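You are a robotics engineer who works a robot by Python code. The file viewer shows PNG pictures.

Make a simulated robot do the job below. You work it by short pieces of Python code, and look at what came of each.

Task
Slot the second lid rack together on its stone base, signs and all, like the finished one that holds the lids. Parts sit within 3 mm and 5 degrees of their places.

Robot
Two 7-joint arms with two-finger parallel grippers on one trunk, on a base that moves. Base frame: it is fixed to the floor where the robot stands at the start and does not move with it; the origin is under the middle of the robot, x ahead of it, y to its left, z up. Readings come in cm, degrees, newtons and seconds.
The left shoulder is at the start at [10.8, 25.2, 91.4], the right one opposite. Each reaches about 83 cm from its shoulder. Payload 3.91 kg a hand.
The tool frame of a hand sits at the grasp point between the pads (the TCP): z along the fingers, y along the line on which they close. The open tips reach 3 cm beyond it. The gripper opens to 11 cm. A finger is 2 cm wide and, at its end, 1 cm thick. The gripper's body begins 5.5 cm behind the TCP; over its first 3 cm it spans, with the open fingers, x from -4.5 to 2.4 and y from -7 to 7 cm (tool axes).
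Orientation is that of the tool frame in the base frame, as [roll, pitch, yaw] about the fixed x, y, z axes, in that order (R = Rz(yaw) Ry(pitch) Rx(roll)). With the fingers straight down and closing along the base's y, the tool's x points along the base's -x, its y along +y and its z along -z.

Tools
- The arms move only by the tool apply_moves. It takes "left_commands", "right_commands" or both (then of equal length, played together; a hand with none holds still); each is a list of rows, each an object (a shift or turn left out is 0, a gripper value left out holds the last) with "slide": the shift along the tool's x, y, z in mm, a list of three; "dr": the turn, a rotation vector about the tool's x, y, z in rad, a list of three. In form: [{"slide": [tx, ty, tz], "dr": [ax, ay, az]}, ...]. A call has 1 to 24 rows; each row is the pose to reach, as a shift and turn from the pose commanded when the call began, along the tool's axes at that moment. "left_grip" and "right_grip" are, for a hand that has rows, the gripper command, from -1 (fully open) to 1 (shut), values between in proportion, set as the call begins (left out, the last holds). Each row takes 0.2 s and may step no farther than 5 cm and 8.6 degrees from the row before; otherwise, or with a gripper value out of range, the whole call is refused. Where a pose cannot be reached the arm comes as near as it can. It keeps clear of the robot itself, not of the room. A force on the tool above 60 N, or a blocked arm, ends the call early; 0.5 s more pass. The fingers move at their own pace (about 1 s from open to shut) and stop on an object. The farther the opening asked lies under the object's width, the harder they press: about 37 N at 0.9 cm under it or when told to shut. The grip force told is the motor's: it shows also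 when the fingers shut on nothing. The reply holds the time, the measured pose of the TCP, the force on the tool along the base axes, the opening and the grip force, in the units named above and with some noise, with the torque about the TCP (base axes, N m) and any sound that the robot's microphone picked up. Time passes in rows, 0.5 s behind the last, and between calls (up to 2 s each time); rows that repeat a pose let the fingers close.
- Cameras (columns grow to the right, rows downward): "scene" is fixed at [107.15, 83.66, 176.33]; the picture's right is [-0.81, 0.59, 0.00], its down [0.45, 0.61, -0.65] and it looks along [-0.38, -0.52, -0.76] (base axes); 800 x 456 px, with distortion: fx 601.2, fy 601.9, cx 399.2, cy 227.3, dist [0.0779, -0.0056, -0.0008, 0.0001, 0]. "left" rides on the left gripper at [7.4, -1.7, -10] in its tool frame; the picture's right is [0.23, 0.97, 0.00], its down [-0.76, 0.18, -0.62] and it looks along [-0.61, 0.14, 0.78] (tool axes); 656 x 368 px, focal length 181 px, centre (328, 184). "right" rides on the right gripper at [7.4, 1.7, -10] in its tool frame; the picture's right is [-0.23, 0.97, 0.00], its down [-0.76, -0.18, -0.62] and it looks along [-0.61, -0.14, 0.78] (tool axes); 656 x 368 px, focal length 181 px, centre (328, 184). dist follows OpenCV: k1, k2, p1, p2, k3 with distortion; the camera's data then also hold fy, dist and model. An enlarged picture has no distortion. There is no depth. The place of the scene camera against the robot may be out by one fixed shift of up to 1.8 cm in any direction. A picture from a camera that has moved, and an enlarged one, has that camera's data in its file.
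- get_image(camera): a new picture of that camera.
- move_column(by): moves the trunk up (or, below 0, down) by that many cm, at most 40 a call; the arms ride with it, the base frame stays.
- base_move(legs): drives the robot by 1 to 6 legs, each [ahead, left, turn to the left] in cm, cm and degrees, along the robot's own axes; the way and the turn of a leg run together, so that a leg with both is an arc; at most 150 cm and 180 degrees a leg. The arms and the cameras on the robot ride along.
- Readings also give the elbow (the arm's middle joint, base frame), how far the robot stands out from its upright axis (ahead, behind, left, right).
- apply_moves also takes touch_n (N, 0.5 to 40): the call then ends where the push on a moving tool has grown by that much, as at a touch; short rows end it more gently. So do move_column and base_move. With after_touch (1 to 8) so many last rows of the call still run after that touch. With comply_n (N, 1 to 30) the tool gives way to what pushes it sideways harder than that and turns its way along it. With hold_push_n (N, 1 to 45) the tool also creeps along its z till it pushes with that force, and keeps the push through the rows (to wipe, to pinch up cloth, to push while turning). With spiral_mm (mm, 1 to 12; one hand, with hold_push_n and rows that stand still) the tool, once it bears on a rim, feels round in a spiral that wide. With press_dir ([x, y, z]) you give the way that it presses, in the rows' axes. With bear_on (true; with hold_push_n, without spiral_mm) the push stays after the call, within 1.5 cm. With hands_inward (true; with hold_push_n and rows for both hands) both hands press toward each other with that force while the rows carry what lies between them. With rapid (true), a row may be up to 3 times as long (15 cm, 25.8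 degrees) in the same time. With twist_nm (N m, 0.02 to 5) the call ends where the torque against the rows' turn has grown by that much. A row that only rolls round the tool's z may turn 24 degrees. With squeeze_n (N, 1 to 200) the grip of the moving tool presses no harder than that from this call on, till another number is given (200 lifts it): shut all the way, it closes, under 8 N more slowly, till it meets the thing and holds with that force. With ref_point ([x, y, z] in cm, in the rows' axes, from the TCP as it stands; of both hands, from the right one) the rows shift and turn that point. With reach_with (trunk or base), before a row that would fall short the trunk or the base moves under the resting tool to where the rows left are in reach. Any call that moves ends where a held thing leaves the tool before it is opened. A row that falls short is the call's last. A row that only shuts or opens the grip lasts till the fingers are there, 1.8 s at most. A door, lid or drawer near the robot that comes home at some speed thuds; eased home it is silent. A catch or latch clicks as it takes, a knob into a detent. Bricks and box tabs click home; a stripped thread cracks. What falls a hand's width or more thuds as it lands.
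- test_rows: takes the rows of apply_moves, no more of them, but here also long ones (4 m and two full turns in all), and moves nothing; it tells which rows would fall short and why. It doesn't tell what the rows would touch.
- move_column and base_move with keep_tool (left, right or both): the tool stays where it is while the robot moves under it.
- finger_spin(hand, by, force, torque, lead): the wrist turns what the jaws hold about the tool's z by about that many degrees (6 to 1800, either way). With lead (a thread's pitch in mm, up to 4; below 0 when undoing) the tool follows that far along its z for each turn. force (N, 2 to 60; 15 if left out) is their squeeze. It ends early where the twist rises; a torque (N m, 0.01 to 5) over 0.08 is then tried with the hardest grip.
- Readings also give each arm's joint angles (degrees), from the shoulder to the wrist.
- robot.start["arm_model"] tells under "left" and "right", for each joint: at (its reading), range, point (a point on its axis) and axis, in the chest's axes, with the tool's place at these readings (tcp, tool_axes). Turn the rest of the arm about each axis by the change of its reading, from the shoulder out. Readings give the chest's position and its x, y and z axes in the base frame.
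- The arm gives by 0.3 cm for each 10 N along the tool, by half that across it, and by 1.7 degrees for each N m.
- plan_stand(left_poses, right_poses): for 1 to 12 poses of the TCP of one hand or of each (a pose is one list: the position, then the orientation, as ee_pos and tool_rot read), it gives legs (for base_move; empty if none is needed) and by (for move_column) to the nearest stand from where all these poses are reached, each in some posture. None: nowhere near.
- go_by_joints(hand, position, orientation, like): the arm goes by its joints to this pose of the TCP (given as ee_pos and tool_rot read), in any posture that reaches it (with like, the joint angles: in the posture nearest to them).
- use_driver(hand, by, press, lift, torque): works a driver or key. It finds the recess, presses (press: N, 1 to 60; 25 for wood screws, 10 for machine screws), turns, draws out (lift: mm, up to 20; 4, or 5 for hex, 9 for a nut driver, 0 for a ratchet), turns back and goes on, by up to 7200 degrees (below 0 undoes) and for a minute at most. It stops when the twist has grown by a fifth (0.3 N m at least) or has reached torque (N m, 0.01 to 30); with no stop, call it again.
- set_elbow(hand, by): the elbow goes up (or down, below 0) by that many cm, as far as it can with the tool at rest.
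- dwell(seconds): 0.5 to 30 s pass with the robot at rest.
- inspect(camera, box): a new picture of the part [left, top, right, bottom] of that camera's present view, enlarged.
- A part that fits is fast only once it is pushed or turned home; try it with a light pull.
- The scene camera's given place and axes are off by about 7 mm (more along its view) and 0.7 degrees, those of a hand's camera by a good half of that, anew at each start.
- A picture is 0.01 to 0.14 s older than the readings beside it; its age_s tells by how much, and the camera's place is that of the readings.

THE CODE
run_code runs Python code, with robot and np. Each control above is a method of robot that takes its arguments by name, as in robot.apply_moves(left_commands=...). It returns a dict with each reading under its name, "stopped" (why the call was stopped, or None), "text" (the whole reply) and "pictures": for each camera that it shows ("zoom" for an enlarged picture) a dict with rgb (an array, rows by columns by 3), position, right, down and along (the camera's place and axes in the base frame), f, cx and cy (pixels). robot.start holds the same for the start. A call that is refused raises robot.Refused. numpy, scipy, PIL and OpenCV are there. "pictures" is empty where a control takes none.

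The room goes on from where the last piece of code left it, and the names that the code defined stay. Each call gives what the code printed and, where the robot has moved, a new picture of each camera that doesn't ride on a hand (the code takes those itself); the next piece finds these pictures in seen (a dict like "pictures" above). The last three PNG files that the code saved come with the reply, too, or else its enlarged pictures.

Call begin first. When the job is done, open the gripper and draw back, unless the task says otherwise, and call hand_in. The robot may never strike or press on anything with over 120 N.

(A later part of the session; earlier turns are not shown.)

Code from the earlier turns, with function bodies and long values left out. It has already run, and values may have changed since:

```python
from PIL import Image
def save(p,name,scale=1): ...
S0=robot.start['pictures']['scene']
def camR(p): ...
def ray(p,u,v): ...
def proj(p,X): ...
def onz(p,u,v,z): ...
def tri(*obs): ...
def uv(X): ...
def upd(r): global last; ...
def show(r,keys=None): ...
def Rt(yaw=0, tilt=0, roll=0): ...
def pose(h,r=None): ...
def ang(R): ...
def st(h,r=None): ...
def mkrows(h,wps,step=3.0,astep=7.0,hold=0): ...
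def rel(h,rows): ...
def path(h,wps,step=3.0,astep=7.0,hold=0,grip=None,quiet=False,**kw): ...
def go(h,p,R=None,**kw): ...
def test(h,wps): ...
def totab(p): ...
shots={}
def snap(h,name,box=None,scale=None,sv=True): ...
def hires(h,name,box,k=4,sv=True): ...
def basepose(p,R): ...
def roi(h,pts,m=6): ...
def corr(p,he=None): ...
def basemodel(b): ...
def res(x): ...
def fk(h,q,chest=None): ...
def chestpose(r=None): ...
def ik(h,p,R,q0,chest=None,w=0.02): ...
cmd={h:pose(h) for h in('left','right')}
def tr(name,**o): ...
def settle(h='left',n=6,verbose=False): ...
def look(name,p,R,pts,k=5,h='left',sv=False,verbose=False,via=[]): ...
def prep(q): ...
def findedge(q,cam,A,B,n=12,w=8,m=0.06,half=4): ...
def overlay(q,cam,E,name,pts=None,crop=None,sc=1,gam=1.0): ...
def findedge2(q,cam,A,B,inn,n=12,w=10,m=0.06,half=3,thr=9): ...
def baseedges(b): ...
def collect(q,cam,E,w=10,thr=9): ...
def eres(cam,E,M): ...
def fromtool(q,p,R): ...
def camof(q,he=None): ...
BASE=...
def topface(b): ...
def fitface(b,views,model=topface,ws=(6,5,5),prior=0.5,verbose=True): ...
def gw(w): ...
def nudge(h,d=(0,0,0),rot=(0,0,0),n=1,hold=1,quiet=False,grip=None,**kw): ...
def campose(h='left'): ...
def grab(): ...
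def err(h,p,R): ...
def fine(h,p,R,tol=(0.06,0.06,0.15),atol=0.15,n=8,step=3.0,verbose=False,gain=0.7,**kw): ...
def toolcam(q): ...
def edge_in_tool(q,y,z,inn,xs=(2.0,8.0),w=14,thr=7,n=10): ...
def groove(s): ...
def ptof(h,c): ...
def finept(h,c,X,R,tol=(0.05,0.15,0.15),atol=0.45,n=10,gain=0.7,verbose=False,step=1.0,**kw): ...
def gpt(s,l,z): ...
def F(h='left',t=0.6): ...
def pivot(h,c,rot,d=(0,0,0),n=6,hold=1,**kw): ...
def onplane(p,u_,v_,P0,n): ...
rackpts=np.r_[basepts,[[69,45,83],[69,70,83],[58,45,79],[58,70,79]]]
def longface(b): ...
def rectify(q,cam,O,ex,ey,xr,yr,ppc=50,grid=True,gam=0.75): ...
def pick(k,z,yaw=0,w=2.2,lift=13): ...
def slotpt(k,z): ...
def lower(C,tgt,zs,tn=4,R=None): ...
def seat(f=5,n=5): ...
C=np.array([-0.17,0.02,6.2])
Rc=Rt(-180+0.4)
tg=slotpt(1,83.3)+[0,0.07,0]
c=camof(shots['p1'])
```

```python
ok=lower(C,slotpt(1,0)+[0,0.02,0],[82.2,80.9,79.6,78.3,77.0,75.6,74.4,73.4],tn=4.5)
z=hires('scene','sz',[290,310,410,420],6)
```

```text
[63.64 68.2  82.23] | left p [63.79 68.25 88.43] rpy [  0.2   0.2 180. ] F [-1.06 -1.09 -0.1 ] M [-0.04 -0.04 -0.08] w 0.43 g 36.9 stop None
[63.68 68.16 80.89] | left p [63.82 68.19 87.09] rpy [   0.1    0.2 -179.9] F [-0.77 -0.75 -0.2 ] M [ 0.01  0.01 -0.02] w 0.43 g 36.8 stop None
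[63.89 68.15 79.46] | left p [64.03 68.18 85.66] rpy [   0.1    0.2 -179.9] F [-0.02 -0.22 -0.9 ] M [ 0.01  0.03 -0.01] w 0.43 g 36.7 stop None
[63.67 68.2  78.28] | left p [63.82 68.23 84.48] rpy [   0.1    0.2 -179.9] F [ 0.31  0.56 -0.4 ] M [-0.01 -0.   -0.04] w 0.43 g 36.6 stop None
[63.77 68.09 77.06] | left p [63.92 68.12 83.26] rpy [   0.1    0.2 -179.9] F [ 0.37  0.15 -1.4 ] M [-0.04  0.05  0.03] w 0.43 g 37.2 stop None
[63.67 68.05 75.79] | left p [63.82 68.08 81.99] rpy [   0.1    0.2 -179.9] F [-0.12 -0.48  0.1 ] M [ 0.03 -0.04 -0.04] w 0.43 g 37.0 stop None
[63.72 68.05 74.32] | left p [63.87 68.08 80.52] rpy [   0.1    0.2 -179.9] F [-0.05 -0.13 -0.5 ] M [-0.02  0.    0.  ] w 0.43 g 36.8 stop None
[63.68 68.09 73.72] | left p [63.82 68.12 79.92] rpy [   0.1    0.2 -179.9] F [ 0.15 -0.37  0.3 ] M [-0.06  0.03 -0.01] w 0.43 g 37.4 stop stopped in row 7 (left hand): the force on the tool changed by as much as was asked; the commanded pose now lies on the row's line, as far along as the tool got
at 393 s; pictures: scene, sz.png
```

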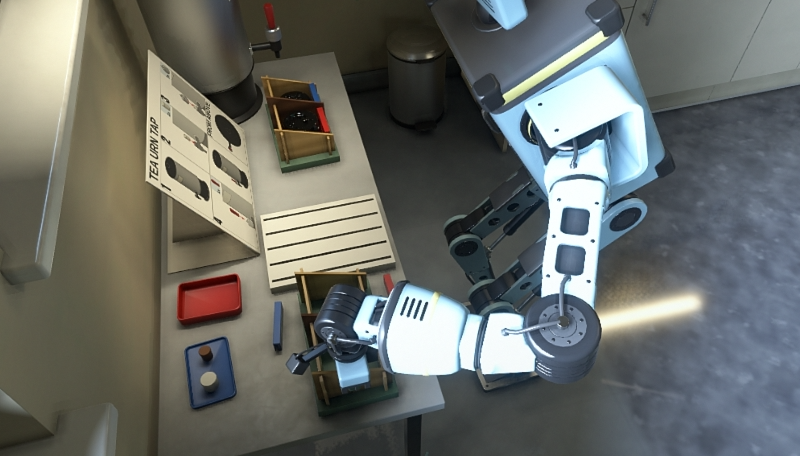

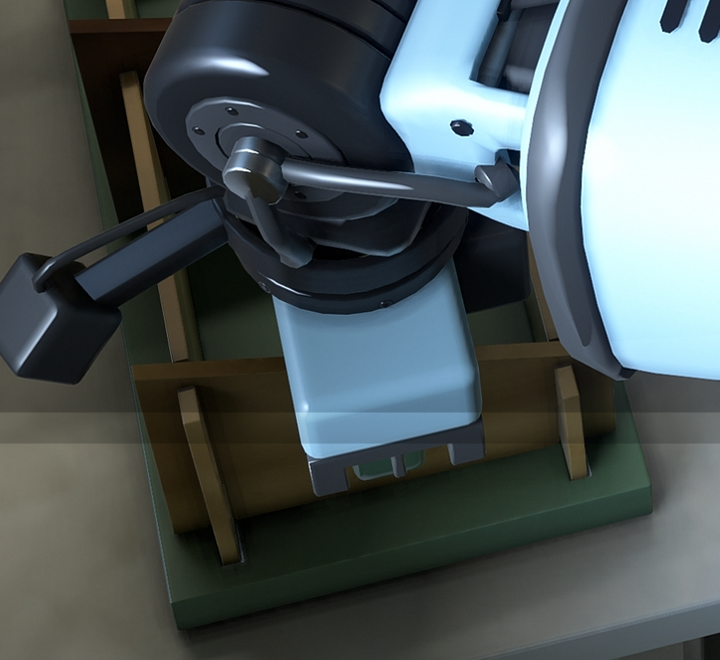

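```python
seat(4)
nudge('left',(0,0,0.15),hold=4,grip=gw(2.2))
nudge('left',(0,0,14),n=7)
nudge('left',(0,0,2),hold=4,grip=-1.0)
allpts=np.r_[rackpts,[[51,44,73],[51,57,73],[78,45,73],[78,58,73],[70.5,46,85],[70.5,69,85]]]
look('b1',[74,56,97],Rt(-179),allpts,5)
look('b2',[72,62,97],Rt(-90),allpts,5)
look('b3',[56,62,95],Rt(-90),allpts,5)
look('b4',[54,54,95],Rt(0),allpts,5)
look('b5',[66,50,98],Rt(45),allpts,5)
for n in('b1','b3','b4'): save(shots[n],n+'.png')
```

```text
left p [63.84 68.11 79.91] rpy [  0.    0.1 180. ] F [ 0.56 -0.31  2.1 ] M [0.   0.13 0.  ] w 0.43 g 36.6 stop None
left p [63.84 68.11 79.91] rpy [  0.    0.1 180. ] F [0.22 0.52 6.9 ] M [-0.01  0.08 -0.03] w 0.43 g 37.5 stop None
left p [63.86 68.29 79.75] rpy [  0.    0.1 180. ] F [0.35 0.47 0.2 ] M [-0.03  0.02 -0.02] w 2.23 g 0.0 stop None
left p [63.86 68.18 93.76] rpy [  0.    0.1 180. ] F [ 0.53 -0.75  0.2 ] M [-0.01 -0.03 -0.02] w 2.23 g 0.0 stop None
left p [63.84 68.22 95.95] rpy [  0.    0.2 180. ] F [ 0.73  0.85 -1.  ] M [-0.02 -0.02  0.  ] w 11.01 g 0.1 stop None
b1 [73.97 55.98 96.62] [   0.1   -0.2 -179. ] camoff [  7.35  -1.77 -10.12]
b2 [71.99 61.83 96.72] [ -0.2  -0.1 -89.8] camoff [  7.41  -1.74 -10.  ]
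b3 [56.37 62.13 94.76] [ -0.3   0.  -89.7] camoff [ 7.25 -2.   -9.97]
b4 [54.1  53.9  94.89] [0.1 0.2 0.2] camoff [  7.36  -1.7  -10.08]
b5 [66.15 50.15 98.03] [-0.1  0.2 45.1] camoff [ 7.52 -1.69 -9.97]
at 417 s; pictures: scene, b1.png, b3.png, b4.png
```

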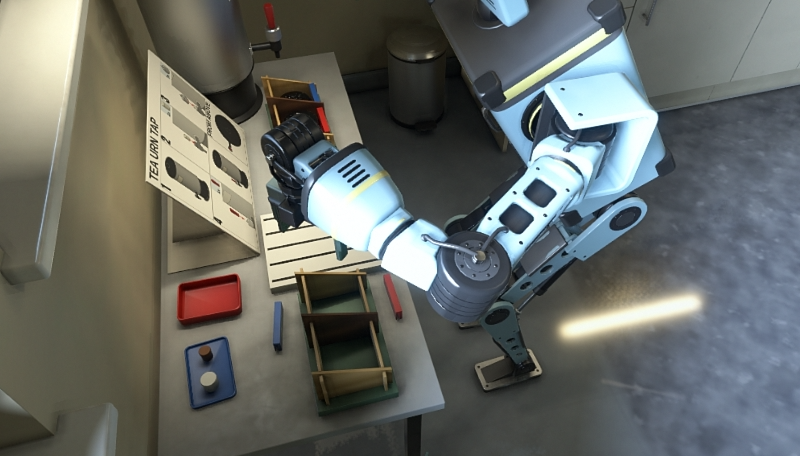

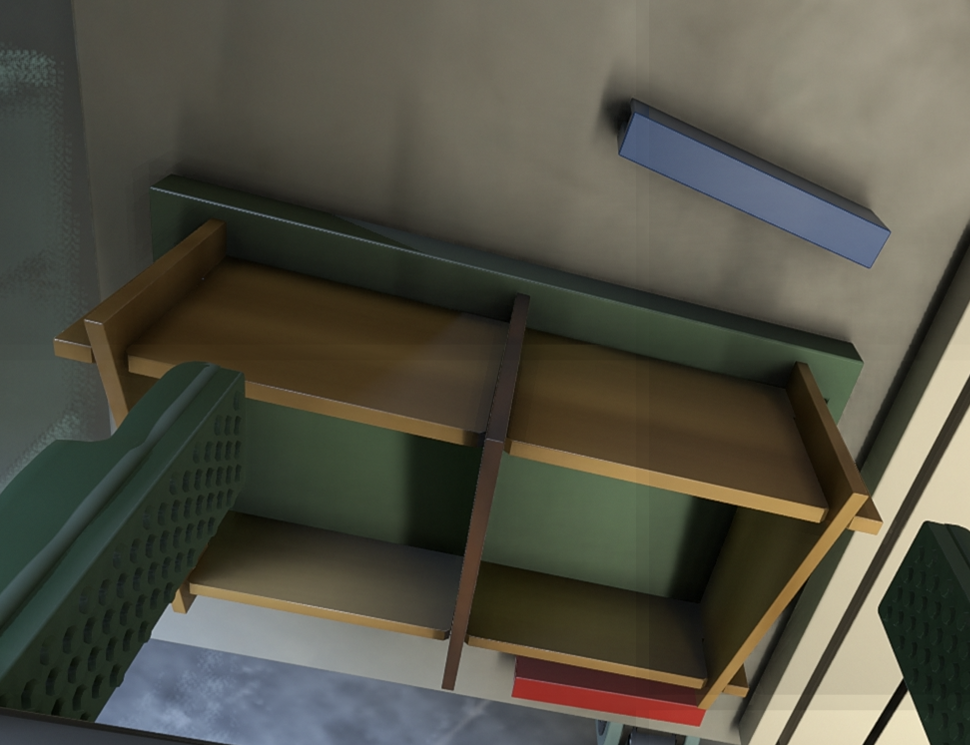

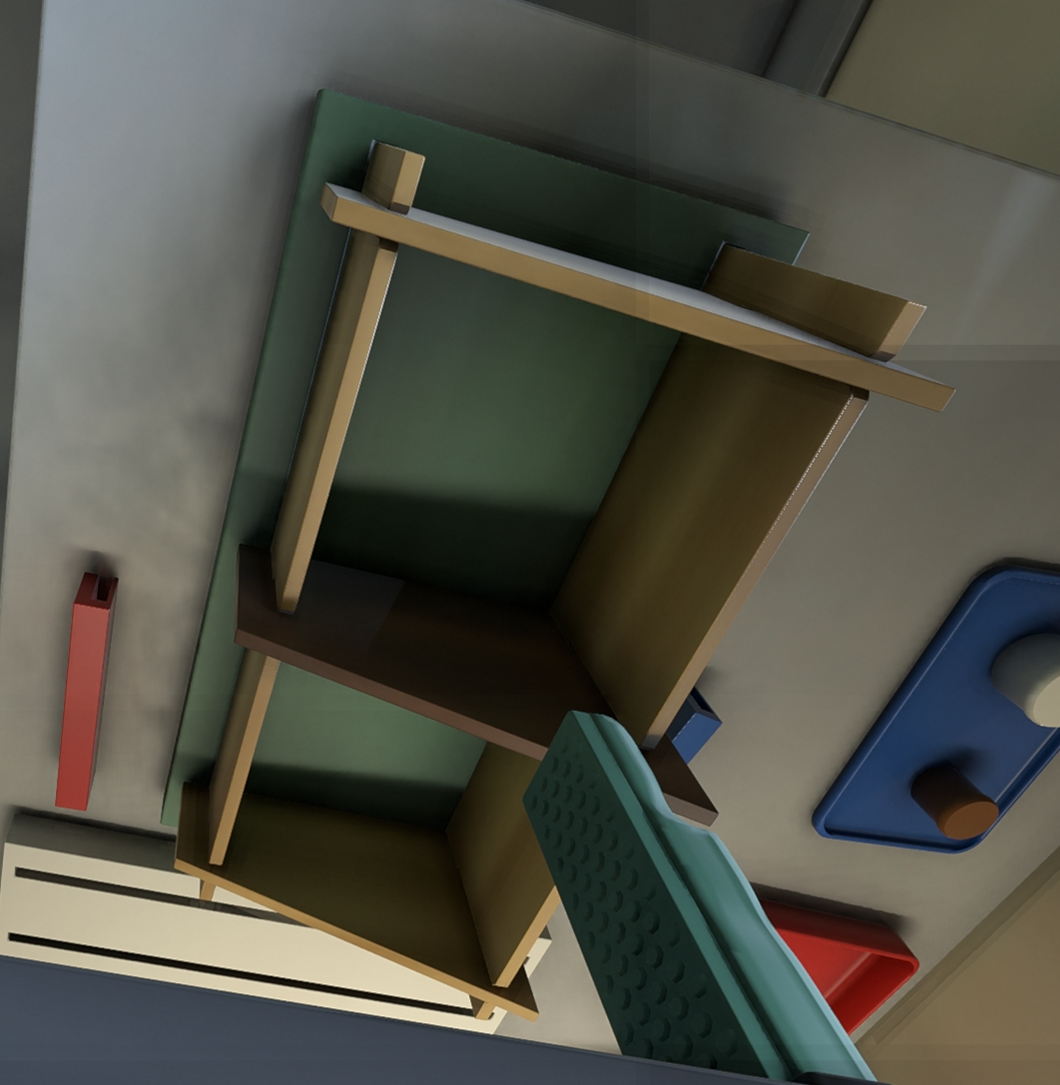

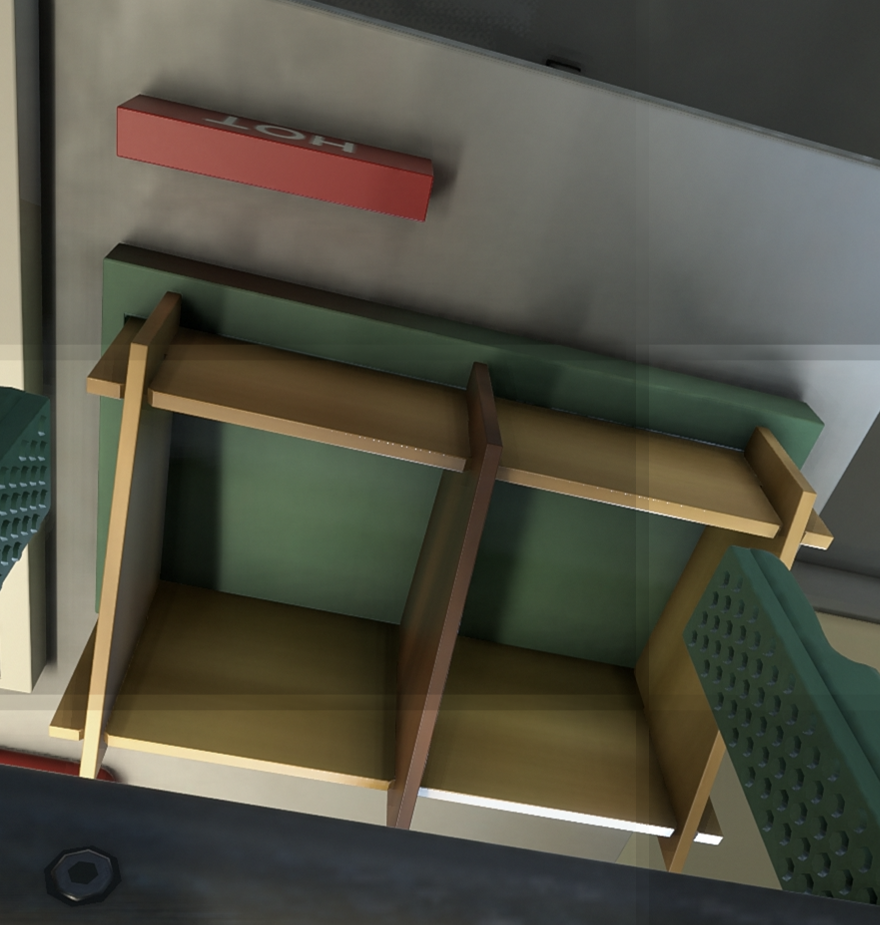

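```python
def tr(name,**o):
    X,e=tri(*[(camof(shots[k]),p[0]+.5,p[1]+.5) for k,p in o.items()]);print(name,X,e);return X
a=tr('red L f',b3=(76,604),b4=(433,175));b=tr('red L b',b3=(110,607),b4=(425,220));c=tr('red R f',b3=(55,806),b4=(117,108));d=tr('red R b',b3=(87,809),b4=(117,155))
def fromcorners(a,b,c,d):
    Lc=(a+b)/2;Rc_=(c+d)/2;m=(Lc+Rc_)/2;dd=Lc-Rc_
    return [m[0],m[1],np.degrees(np.arctan2(dd[1],dd[0])),m[2],m[2],np.linalg.norm(dd),1.27]
RED=fitface(fromcorners(a,b,c,d),['b3','b4','b2'],ws=(8,6,5))
zt=RED[3]
k=camof(shots['b1']);BLUE=fitface(fromcorners(*[onz(k,*p,zt) for p in((619,153),(634,112),(870,268),(891,233))]),['b1','b2','c3','c6','a1','c4'],ws=(8,6,5))
bv=['b1','b2','b3','b4','b5']
TB=fitface([68.85,57.6,90.3,82.8,82.8,24.05,0.48],bv,ws=(9,7,5,5))
SB=fitface([58.45,57.6,90.3,78.95,78.95,24.05,0.48],bv,ws=(9,7,5,5))
CB={k:fitface([63.75,57.58+k*10.56,0.3,78.75+(1.65 if k==0 else 0),83.7+(1.65 if k==0 else 0),13.5,0.48],bv,ws=(9,7,5,5)) for k in(-1,0,1)}
E=topface(RED)+topface(BLUE)+topface(TB)+topface(SB)+sum([topface(b) for b in CB.values()],[])
overlay(shots['b2'],camof(shots['b2']),E,'b2.png')
save(dict(rgb=shots['b3']['rgb'][550:630,55:135]),'o.png',8)
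```

```text
red L f [51.87 54.46 73.9 ] [0.13 0.13]
red L b [53.14 54.56 73.79] [0.08 0.08]
red R f [52.17 44.96 73.88] [0.04 0.04]
red R b [53.5  44.94 73.64] [0.07 0.07]
[52.66 49.65 91.92 73.48 73.76  9.5   1.29] [38, 38, 5] 0.45
[75.65 50.62 81.32 73.7  73.94  9.75  1.32] [35, 21, 15, 20, 14, 15] 1.29
[68.86 57.6  90.18 82.89 82.73 23.67  0.07] [24, 22, 17, 27, 21] 0.79
[58.55 57.71 90.13 78.97 79.02 23.89  0.48] [38, 31, 21, 35, 36] 0.82
[63.79 47.17  0.11 78.84 83.73 13.4   0.5 ] [38, 37, 8, 22, 38] 0.36
[63.78 57.68  0.04 80.51 85.39 13.41  0.5 ] [35, 38, 21, 17, 38] 0.79
[63.77 68.18 -0.27 78.81 83.75 13.38  0.49] [28, 38, 16, 30, 25] 1.04
at 417 s; pictures: b2.png, o.png
```

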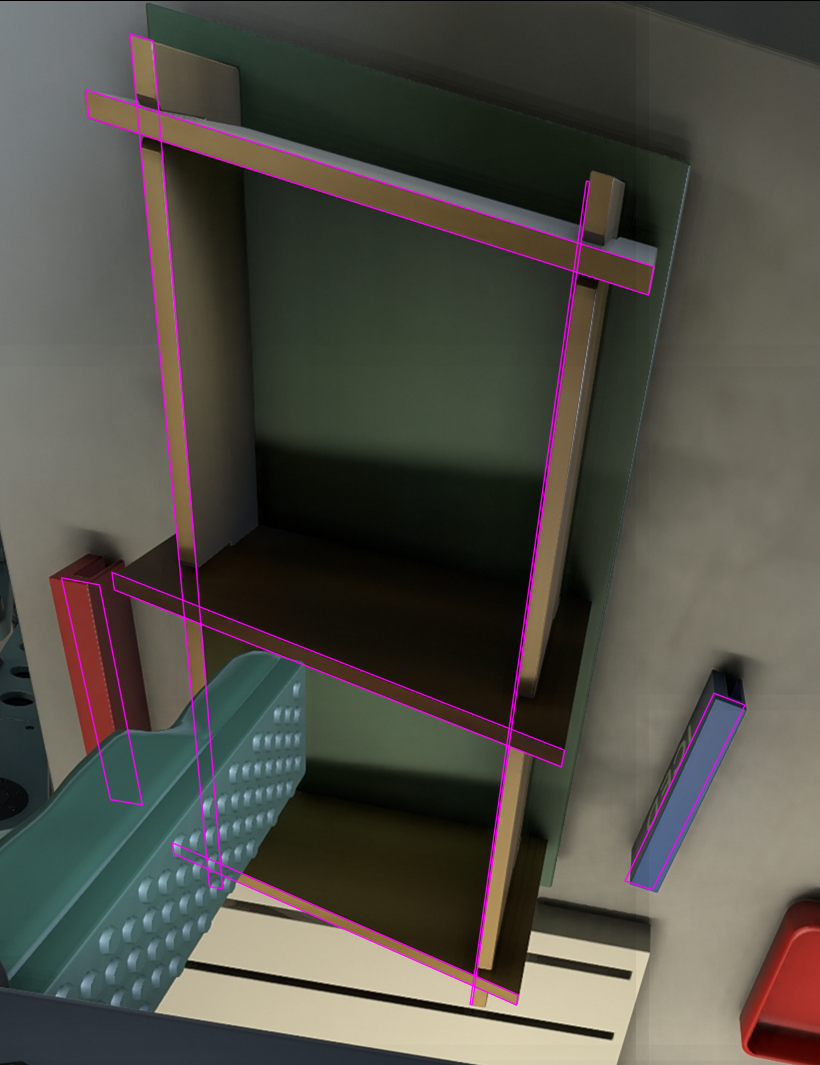

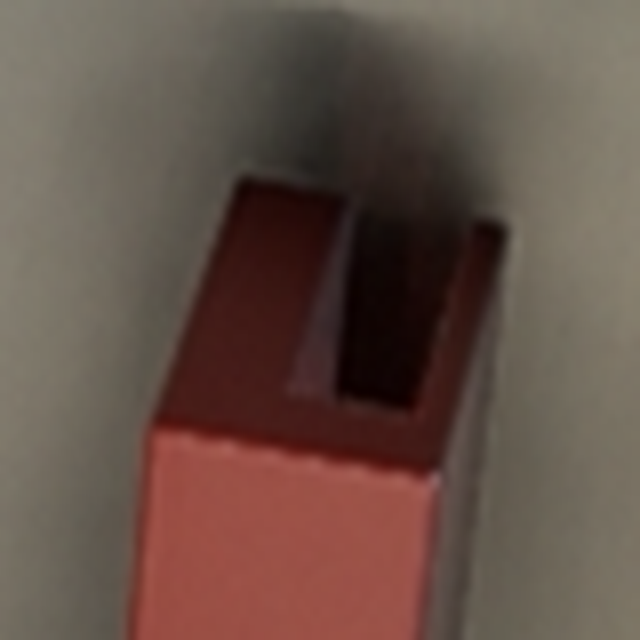

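```python
redpts=np.array([[51,44,72],[54.5,44,72],[51,56,72],[54.5,56,72],[51,44,75],[54.5,56,75]])
cmd['left']=pose('left');go('left',[56,52,94],Rt(0),grip=gw(6),quiet=True)
look('r1',[51,50,86],Rt(0),redpts,6)
look('r2',[50,55,87],Rt(-90),redpts,6,via=[([50,52,90],Rt(-45))])
look('r3',[46,50,86],Rt(0,10),redpts,6,via=[([48,52,90],Rt(-45))])
def signface(b): return topface([b[0],b[1],b[2],b[3],b[3],b[4],b[5]])
RED=fitface([52.5,49.7,91.9,74.3,9.5,1.29],['r1','r2','r3','b3','b4','b2'],model=signface,ws=(14,10,6,5))
BLUE=fitface([75.6,50.9,81.3,RED[3],9.5,1.29],['b1','b2','c3','c6','a1','c4'],model=signface,ws=(12,8,6,5))
TB=fitface([69.1,57.65,90.2,82.8,82.8,24.05,0.48],bv,ws=(7,5,5))
for n in('r1','r2','r3'): overlay(shots[n],camof(shots[n]),signface(RED),n+'.png',sc=1.5)
```

```text
r1 [50.69 49.94 85.77] [0.1 0.  0.3] camoff [  7.34  -1.78 -10.01]
r2 [50.09 54.87 86.78] [ -0.2   0.1 -89.9] camoff [  7.35  -1.71 -10.1 ]
OFF by 3.945985233220578  73.2, -95.0, 125.7, -54.5, 112.9, -120.3]
right_elbow: [17.31, -39.13, 117.69]
left joints allow a turn about the tool's z of: [210.0, -130.0]
trunk travel left (down, up): [-34.9, 16.5]
robot x, y, heading: [23.65, 18.69, -22.4]
stands out: [38.7, 30.6, 60.7, 63.0]
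chest position: [28.74, 16.93, 109.67]
chest axes: [[0.7956, -0.3263, -0.5104], [0.3795, 0.9252, 0.0001], [0.4722, -0.1937, 0.8599]]
r3 [47.74 51.62 89.17] [  0.5  -1.2 -38. ] camoff [ 7.3  -1.78 -9.95]
[52.61 49.84 91.71 74.39  9.42  1.34] [34, 19, 38, 19, 22, 25] 1.22
[75.76 50.79 81.8  74.39  9.41  1.26] [38, 38, 37, 33, 38, 30] 0.6
[69.15 57.65 90.2  82.8  82.9  23.97  0.48] [38, 36, 18, 37, 35] 0.52
at 430 s; pictures: scene, r1.png, r2.png, r3.png
```

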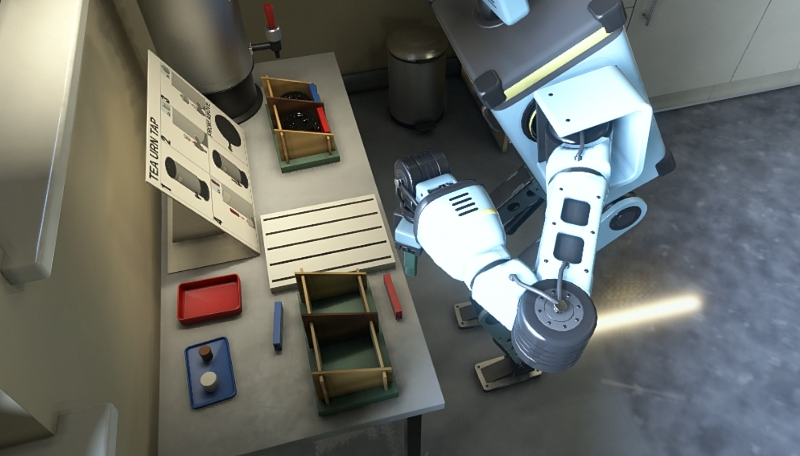

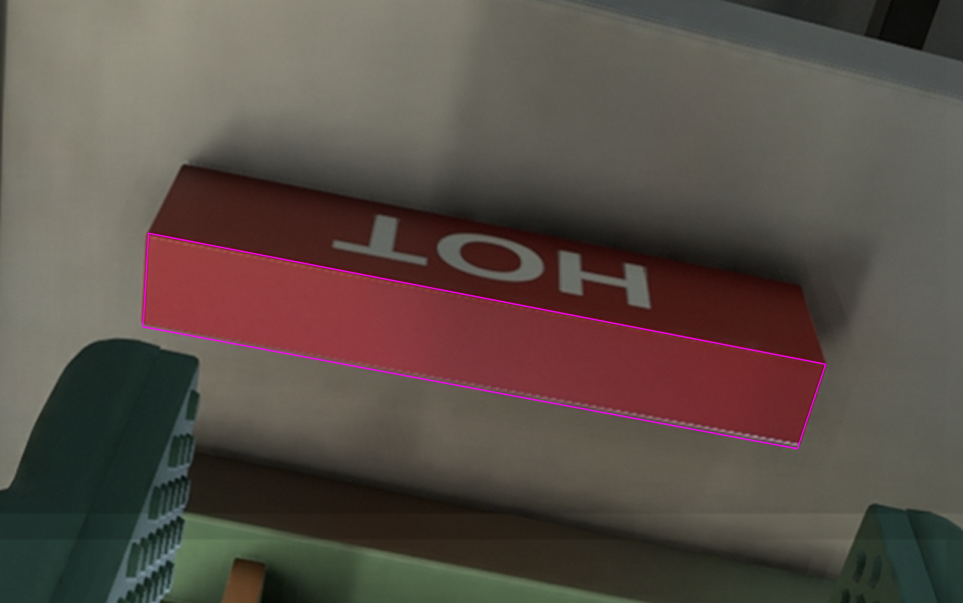

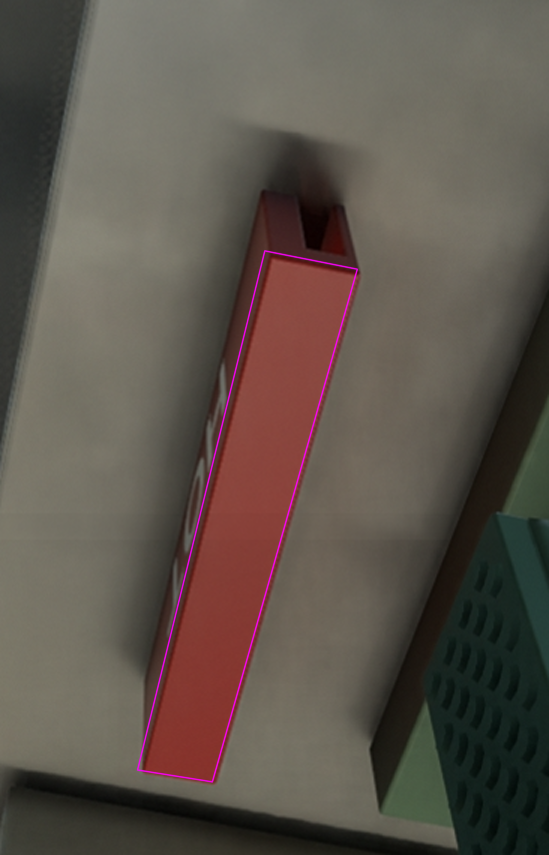

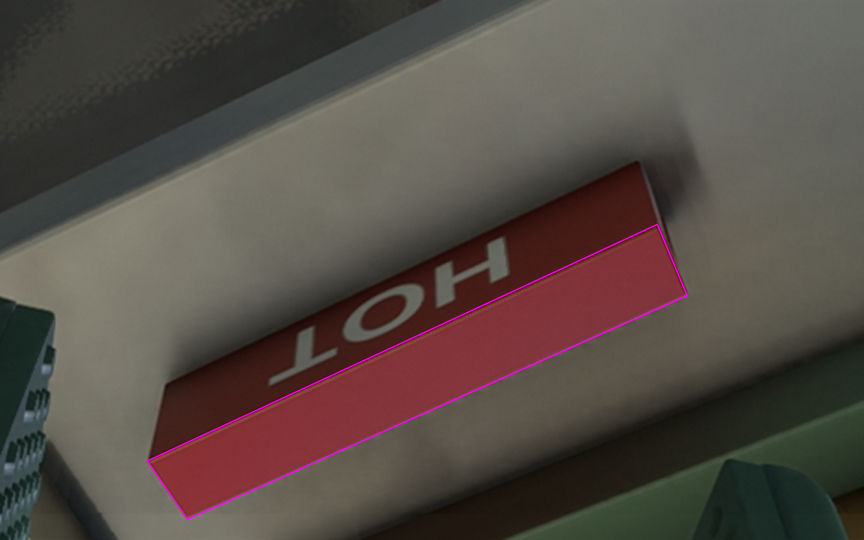

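```python
print(last['text'][250:520])
Rr=Rt(RED[2]-180)
cmd['left']=pose('left')
test('left',[([52.6,49.84,88],Rr),([52.6,49.84,75.7],Rr)])
go('left',[RED[0],RED[1],88],Rr,grip=gw(3.0),step=2.5)
fine('left',[RED[0],RED[1],80],Rr,tol=(0.12,0.12,0.3),atol=0.4,step=1.5)
q=hires('left','g1',[270,40,410,200],5)
overlay(q,camof(q),signface(RED),'g1.png')
z=snap('scene','sz',box=[320,230,440,340])
```

```text
ngles: [109.2, 65.2, -78.7, 143.6, 86.6, -93.6, 39.6]
left_elbow: [66.0, 59.83, 105.89]
right_ee_pos: [40.72, -24.31, 112.14]
right_tool_rot: [-179.9, 0.1, 157.3]
right_contact_force: [-0.7, 0.0, -0.3]
right_mean force: [0.03, -0.18, 0.2]
right_moment: [0.01, -0.04, -0.
every row is in reach
left p [52.43 49.64 87.99] rpy [  0.2  -0.2 -87.9] F [-0.38  0.92 -0.9 ] M [-0.03 -0.04  0.  ] w 2.96 g 0.1 stop None
left p [52.55 49.82 80.11] rpy [  0.2  -0.1 -88. ] F [0.53 0.55 0.1 ] M [-0.01 -0.02  0.  ] w 2.96 g 0.1 stop None
at 434 s; pictures: scene, g1.png, sz.png
```

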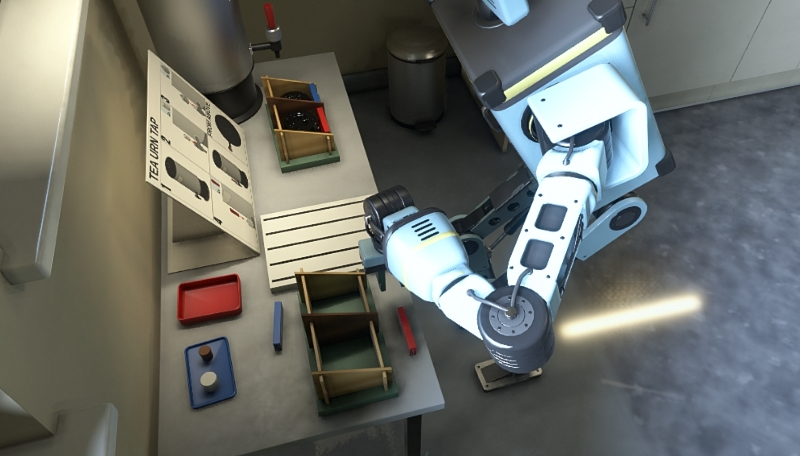

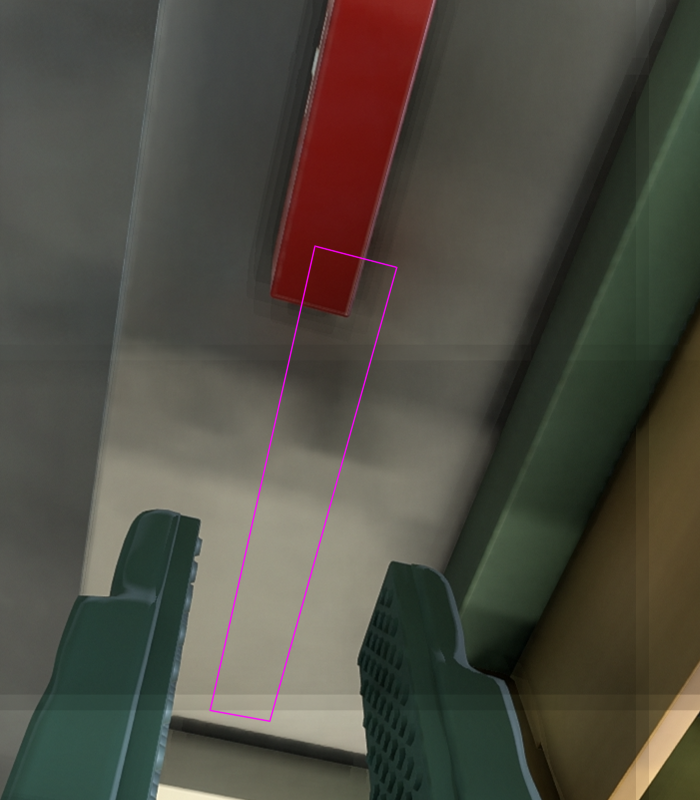

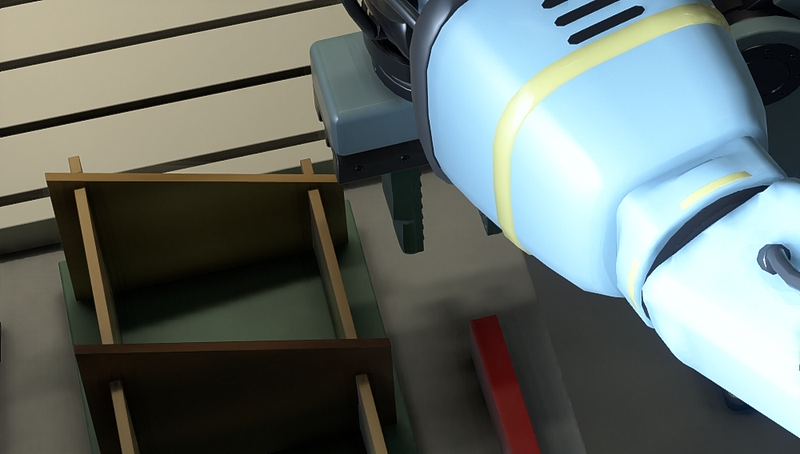

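```python
print(last['text'])
nudge('left',(0,0,8),n=4,grip=gw(6))
redpts=np.array([[50,53,72],[54.5,53,72],[50,65,72],[54.5,65,72],[50,53,75],[54.5,65,75]])
look('r2',[52,63,88],Rt(-90),redpts,6)
look('r1',[52,58.5,88],Rt(0),redpts,6)
look('r3',[55,56,90],Rt(-40),redpts,6)
k=camof(shots['g1']);a=onz(k,272,296,74.39);b=onz(k,349,316,74.39);print(a,b)
m=(a+b)/2;RED0=RED.copy()
RED=fitface([m[0]-0.14,m[1]+4.71,91.7,74.39,9.42,1.28],['r1','r2','r3'],model=signface,ws=(20,12,8,5))
for n in('r1','r2'): overlay(shots[n],camof(shots[n]),signface(RED),n+'.png')
s=snap('scene','sc',sv=False)
Image.fromarray(np.hstack([S0['rgb'][40:440,130:460],s['rgb'][40:440,130:460]])).resize((1320,800),Image.LANCZOS).save('o.png')
```

```text
time_s: 434.4
left_ee_pos: [67.66, 25.8, 80.11]
left_tool_rot: [179.8, 0.1, 69.4]
left_contact_force: [0.7, 0.3, 0.1]
left_mean force: [-0.21, 0.02, -0.02]
left_moment: [-0.02, -0.01, 0.0]
left_gripper_width: 2.96
left_grasp_force: 0.1
left_joint angles: [101.3, 56.8, -87.4, 130.3, 72.8, -86.3, -14.5]
left_elbow: [68.0, 56.36, 101.65]
right_ee_pos: [40.73, -24.31, 112.14]
right_tool_rot: [-179.9, 0.1, 157.3]
right_contact_force: [0.9, 0.1, 0.4]
right_mean force: [-0.01, -0.19, 0.1]
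right_moment: [0.01, -0.02, -0.01]
right_gripper_width: 11.01
right_grasp_force: 0.1
right_joint angles: [167.1, 73.1, -94.9, 125.6, -54.4, 113.0, -120.3]
right_elbow: [17.24, -39.23, 117.52]
left joints allow a turn about the tool's z of: [160.0, -190.0]
trunk travel left (down, up): [-34.9, 16.5]
robot x, y, heading: [23.65, 18.69, -22.4]
stands out: [43.9, 30.6, 57.8, 63.0]
chest position: [28.74, 16.96, 109.65]
chest axes: [[0.7953, -0.3262, -0.5109], [0.3795, 0.9252, 0.0], [0.4727, -0.1939, 0.8596]]
left p [52.76 49.4  88.08] rpy [  0.2  -0.1 -88.1] F [-0.32 -0.02 -0.2 ] M [-0.04  0.    0.02] w 5.97 g 0.2 stop None
r2 [51.88 63.14 87.71] [ -0.1   0.1 -89.9] camoff [  7.4   -1.72 -10.14]
r1 [51.72 58.65 88.11] [ 0.3 -0.1 -0.2] camoff [ 7.38 -1.68 -9.99]
r3 [55.04 56.24 89.99] [  0.1   0.  -40. ] camoff [  7.32  -1.88 -10.04]
[51.33 53.65 74.39] [52.62 53.68 74.39]
[52.03 58.23 90.81 73.57  9.71  1.29] [38, 35, 37] 1.06
at 447 s; pictures: scene, r1.png, r2.png, o.png
```

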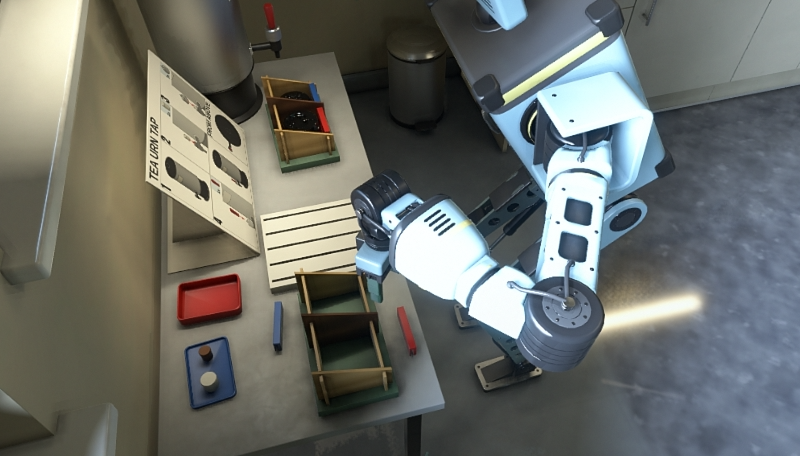

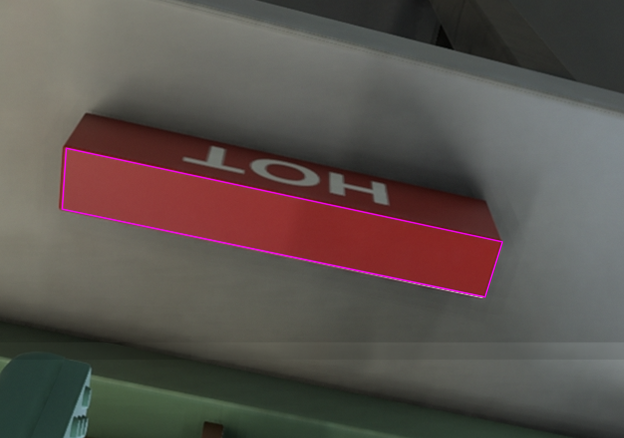

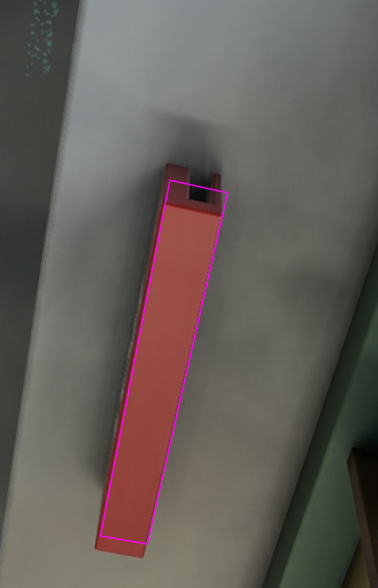

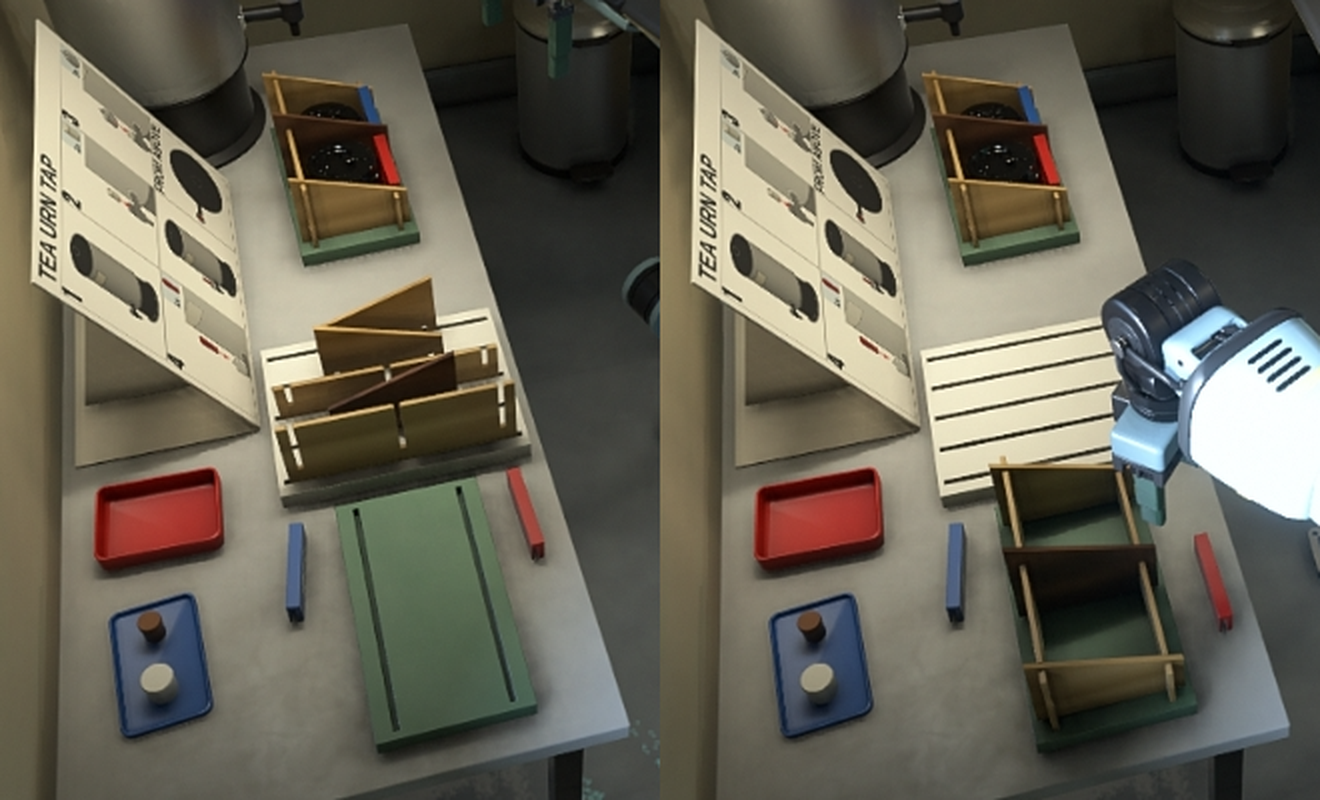

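```python
k=camof(shots['r2']);g=fromcorners(*[onz(k,*p,74.39) for p in((164,203),(222,215),(95,549),(144,557))]);print(np.array(g))
def signface2(b): return topface([b[0],b[1],b[2],74.39,74.39,9.43,1.28])
RED=fitface(g[:3],['r1','r2','r3'],model=signface2,ws=(7,5,5))
Rr=Rt(RED[2]-180);a_=np.radians(RED[2]);GP=np.array([RED[0]+2.8*np.cos(a_),RED[1]+2.8*np.sin(a_)])
cmd['left']=pose('left')
go('left',[*GP,88],Rr,grip=gw(3.0),step=2.5)
fine('left',[*GP,80],Rr,tol=(0.12,0.15,0.3),atol=0.4,step=1.5)
q=hires('left','g1',[270,40,410,200],5)
overlay(q,camof(q),signface2(RED),'g1.png')
```

```text
[51.94 58.18 90.7  74.39 74.39  9.33  1.27]
[51.95 58.17 90.88] [8, 35, 32] 0.71
left p [51.93 60.86 88.14] rpy [  0.2  -0.1 -89.2] F [-0.25 -0.43 -0.2 ] M [ 0.02 -0.01 -0.01] w 2.96 g 0.0 stop None
left p [51.83 61.01 79.86] rpy [  0.    0.1 -89. ] F [-0.05  0.63  0.  ] M [-0.04  0.01 -0.01] w 2.96 g 0.0 stop None
at 451 s; pictures: scene, g1.png
```

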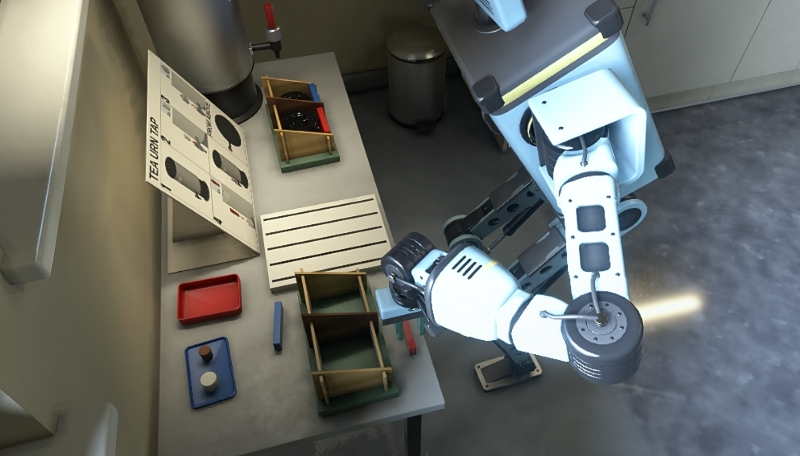

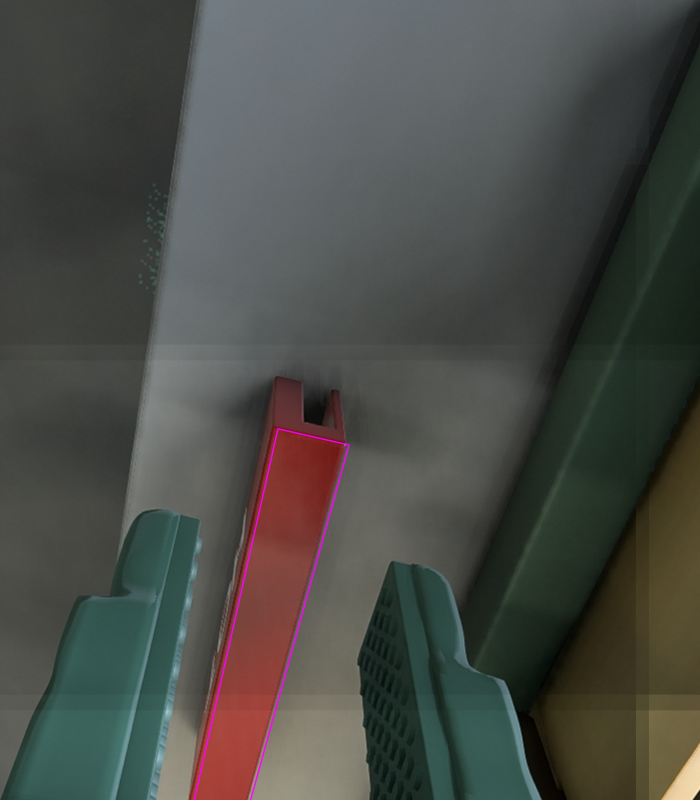

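```python
cmd['left']=pose('left')
r=go('left',[*GP,75.9],Rr,step=0.7,touch_n=4)
if not r['stopped']:
    fine('left',[*GP,75.9],Rr,tol=(0.08,0.2,0.15),atol=0.4)
    q=hires('left','g1',[270,80,400,200],5,sv=False)
    nudge('left',hold=8,grip=1.0,squeeze_n=20)
    G=pose('left')
    q=hires('left','g2',[270,80,400,200],6)
    nudge('left',(0,0,1.0),n=3,hold=0)
    nudge('left',(0,0,9),n=6,hold=1)
    q=hires('left','g3',[270,80,400,200],6)
```

```text
left p [51.88 61.05 75.97] rpy [ -0.1   0.1 -89. ] F [ 0.05  0.13 -0.1 ] M [ 0.02 -0.04  0.  ] w 2.96 g 0.1 stop None
left p [51.88 61.05 75.97] rpy [ -0.1   0.1 -89. ] F [ 0.05  0.13 -0.1 ] M [ 0.02 -0.04  0.  ] w 2.96 g 0.1 stop None
left p [51.82 61.01 76.02] rpy [ -0.1   0.1 -89. ] F [ 0.1 -0.5  0.1] M [ 0.04 -0.02 -0.04] w 1.26 g 18.9 stop None
left p [51.96 61.16 76.92] rpy [ -0.1   0.1 -89. ] F [-0.74 -0.31  0.  ] M [ 0.01  0.   -0.02] w 1.26 g 18.2 stop None
left p [51.96 60.96 86.01] rpy [ -0.1   0.1 -89. ] F [-0.61 -0.36  0.1 ] M [-0.    0.01  0.  ] w 1.26 g 18.9 stop None
at 458 s; pictures: scene, g2.png, g3.png
```

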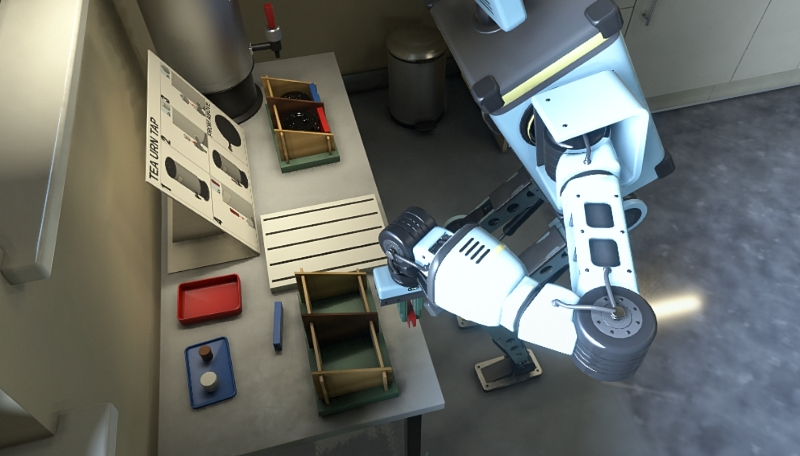

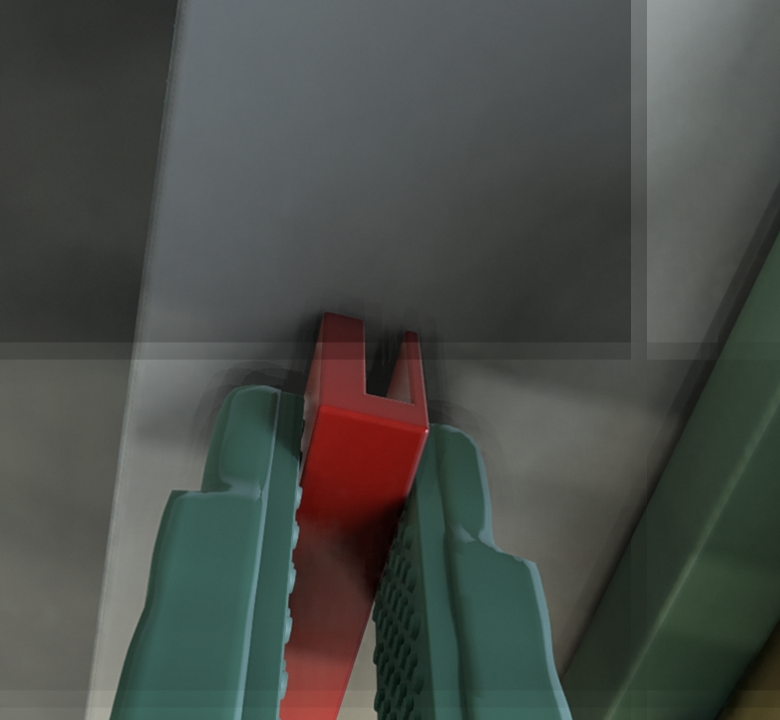

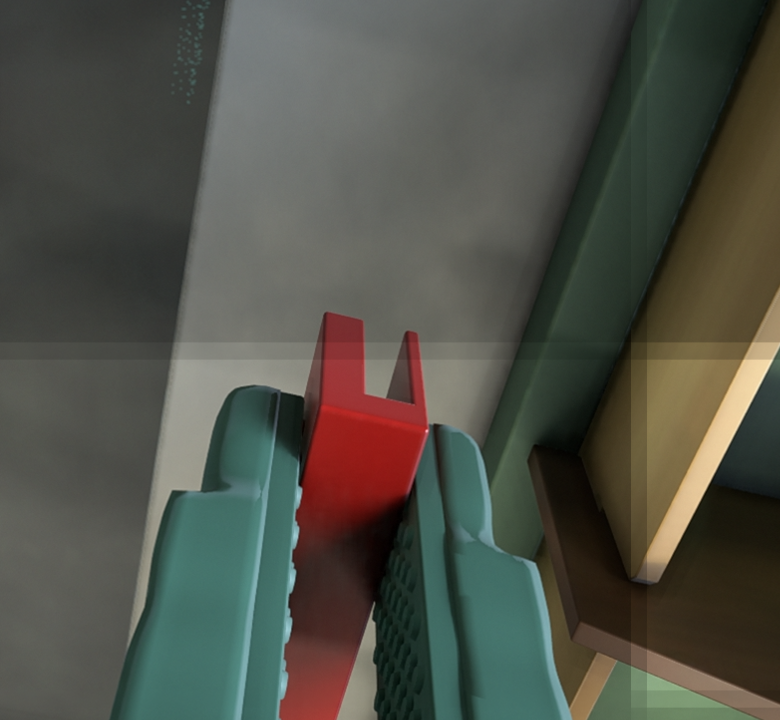

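```python
c=toolcam(shots['g3'])
print([onz(c,*p,1.61) for p in((320,404),(428,430))]);bb=[onz(c,*p,4.2) for p in((326,312),(363,320),(407,331),(417,333))];print(bb)
C=(bb[1]+bb[2])/2;print(C)
def Sline(v,z): return np.array([SB[0]-(v-SB[1])*np.tan(np.radians(0.2)),v,z])
Rs=Rt(-90+0.2,3)
cmd['left']=pose('left')
tgt=Sline(62.9+4.71-0.05,79.5)
go('left',tgt-Rs@C+[0,0,3],Rs,step=1.5)
finept('left',C,tgt,Rs,tol=(0.05,0.12,0.15),atol=0.4)
q=hires('left','p1',[280,60,400,170],6)
z=snap('scene','sz',box=[345,335,415,395])
```

```text
[array([ 1.72, -0.64,  1.61]), array([1.68, 0.68, 1.61])]
[array([ 1.8 , -0.63,  4.2 ]), array([ 1.8 , -0.12,  4.2 ]), array([1.78, 0.51, 4.2 ]), array([1.79, 0.65, 4.2 ])]
[1.79 0.19 4.2 ]
left p [58.26 66.07 86.97] rpy [  0.1  -3.2 -90. ] F [-0.65  0.27  0.1 ] M [ 0.01  0.01 -0.01] w 1.26 g 19.0 stop None
pt [58.54 67.56 79.47] err [-0.03 -0.    0.03] | left p [58.37 65.99 83.76] rpy [ -0.3  -3.  -89.9] F [-0.31 -0.56  0.1 ] M [0.02 0.01 0.  ] w 1.26 g 18.5 stop None
at 462 s; pictures: scene, p1.png, sz.png
```

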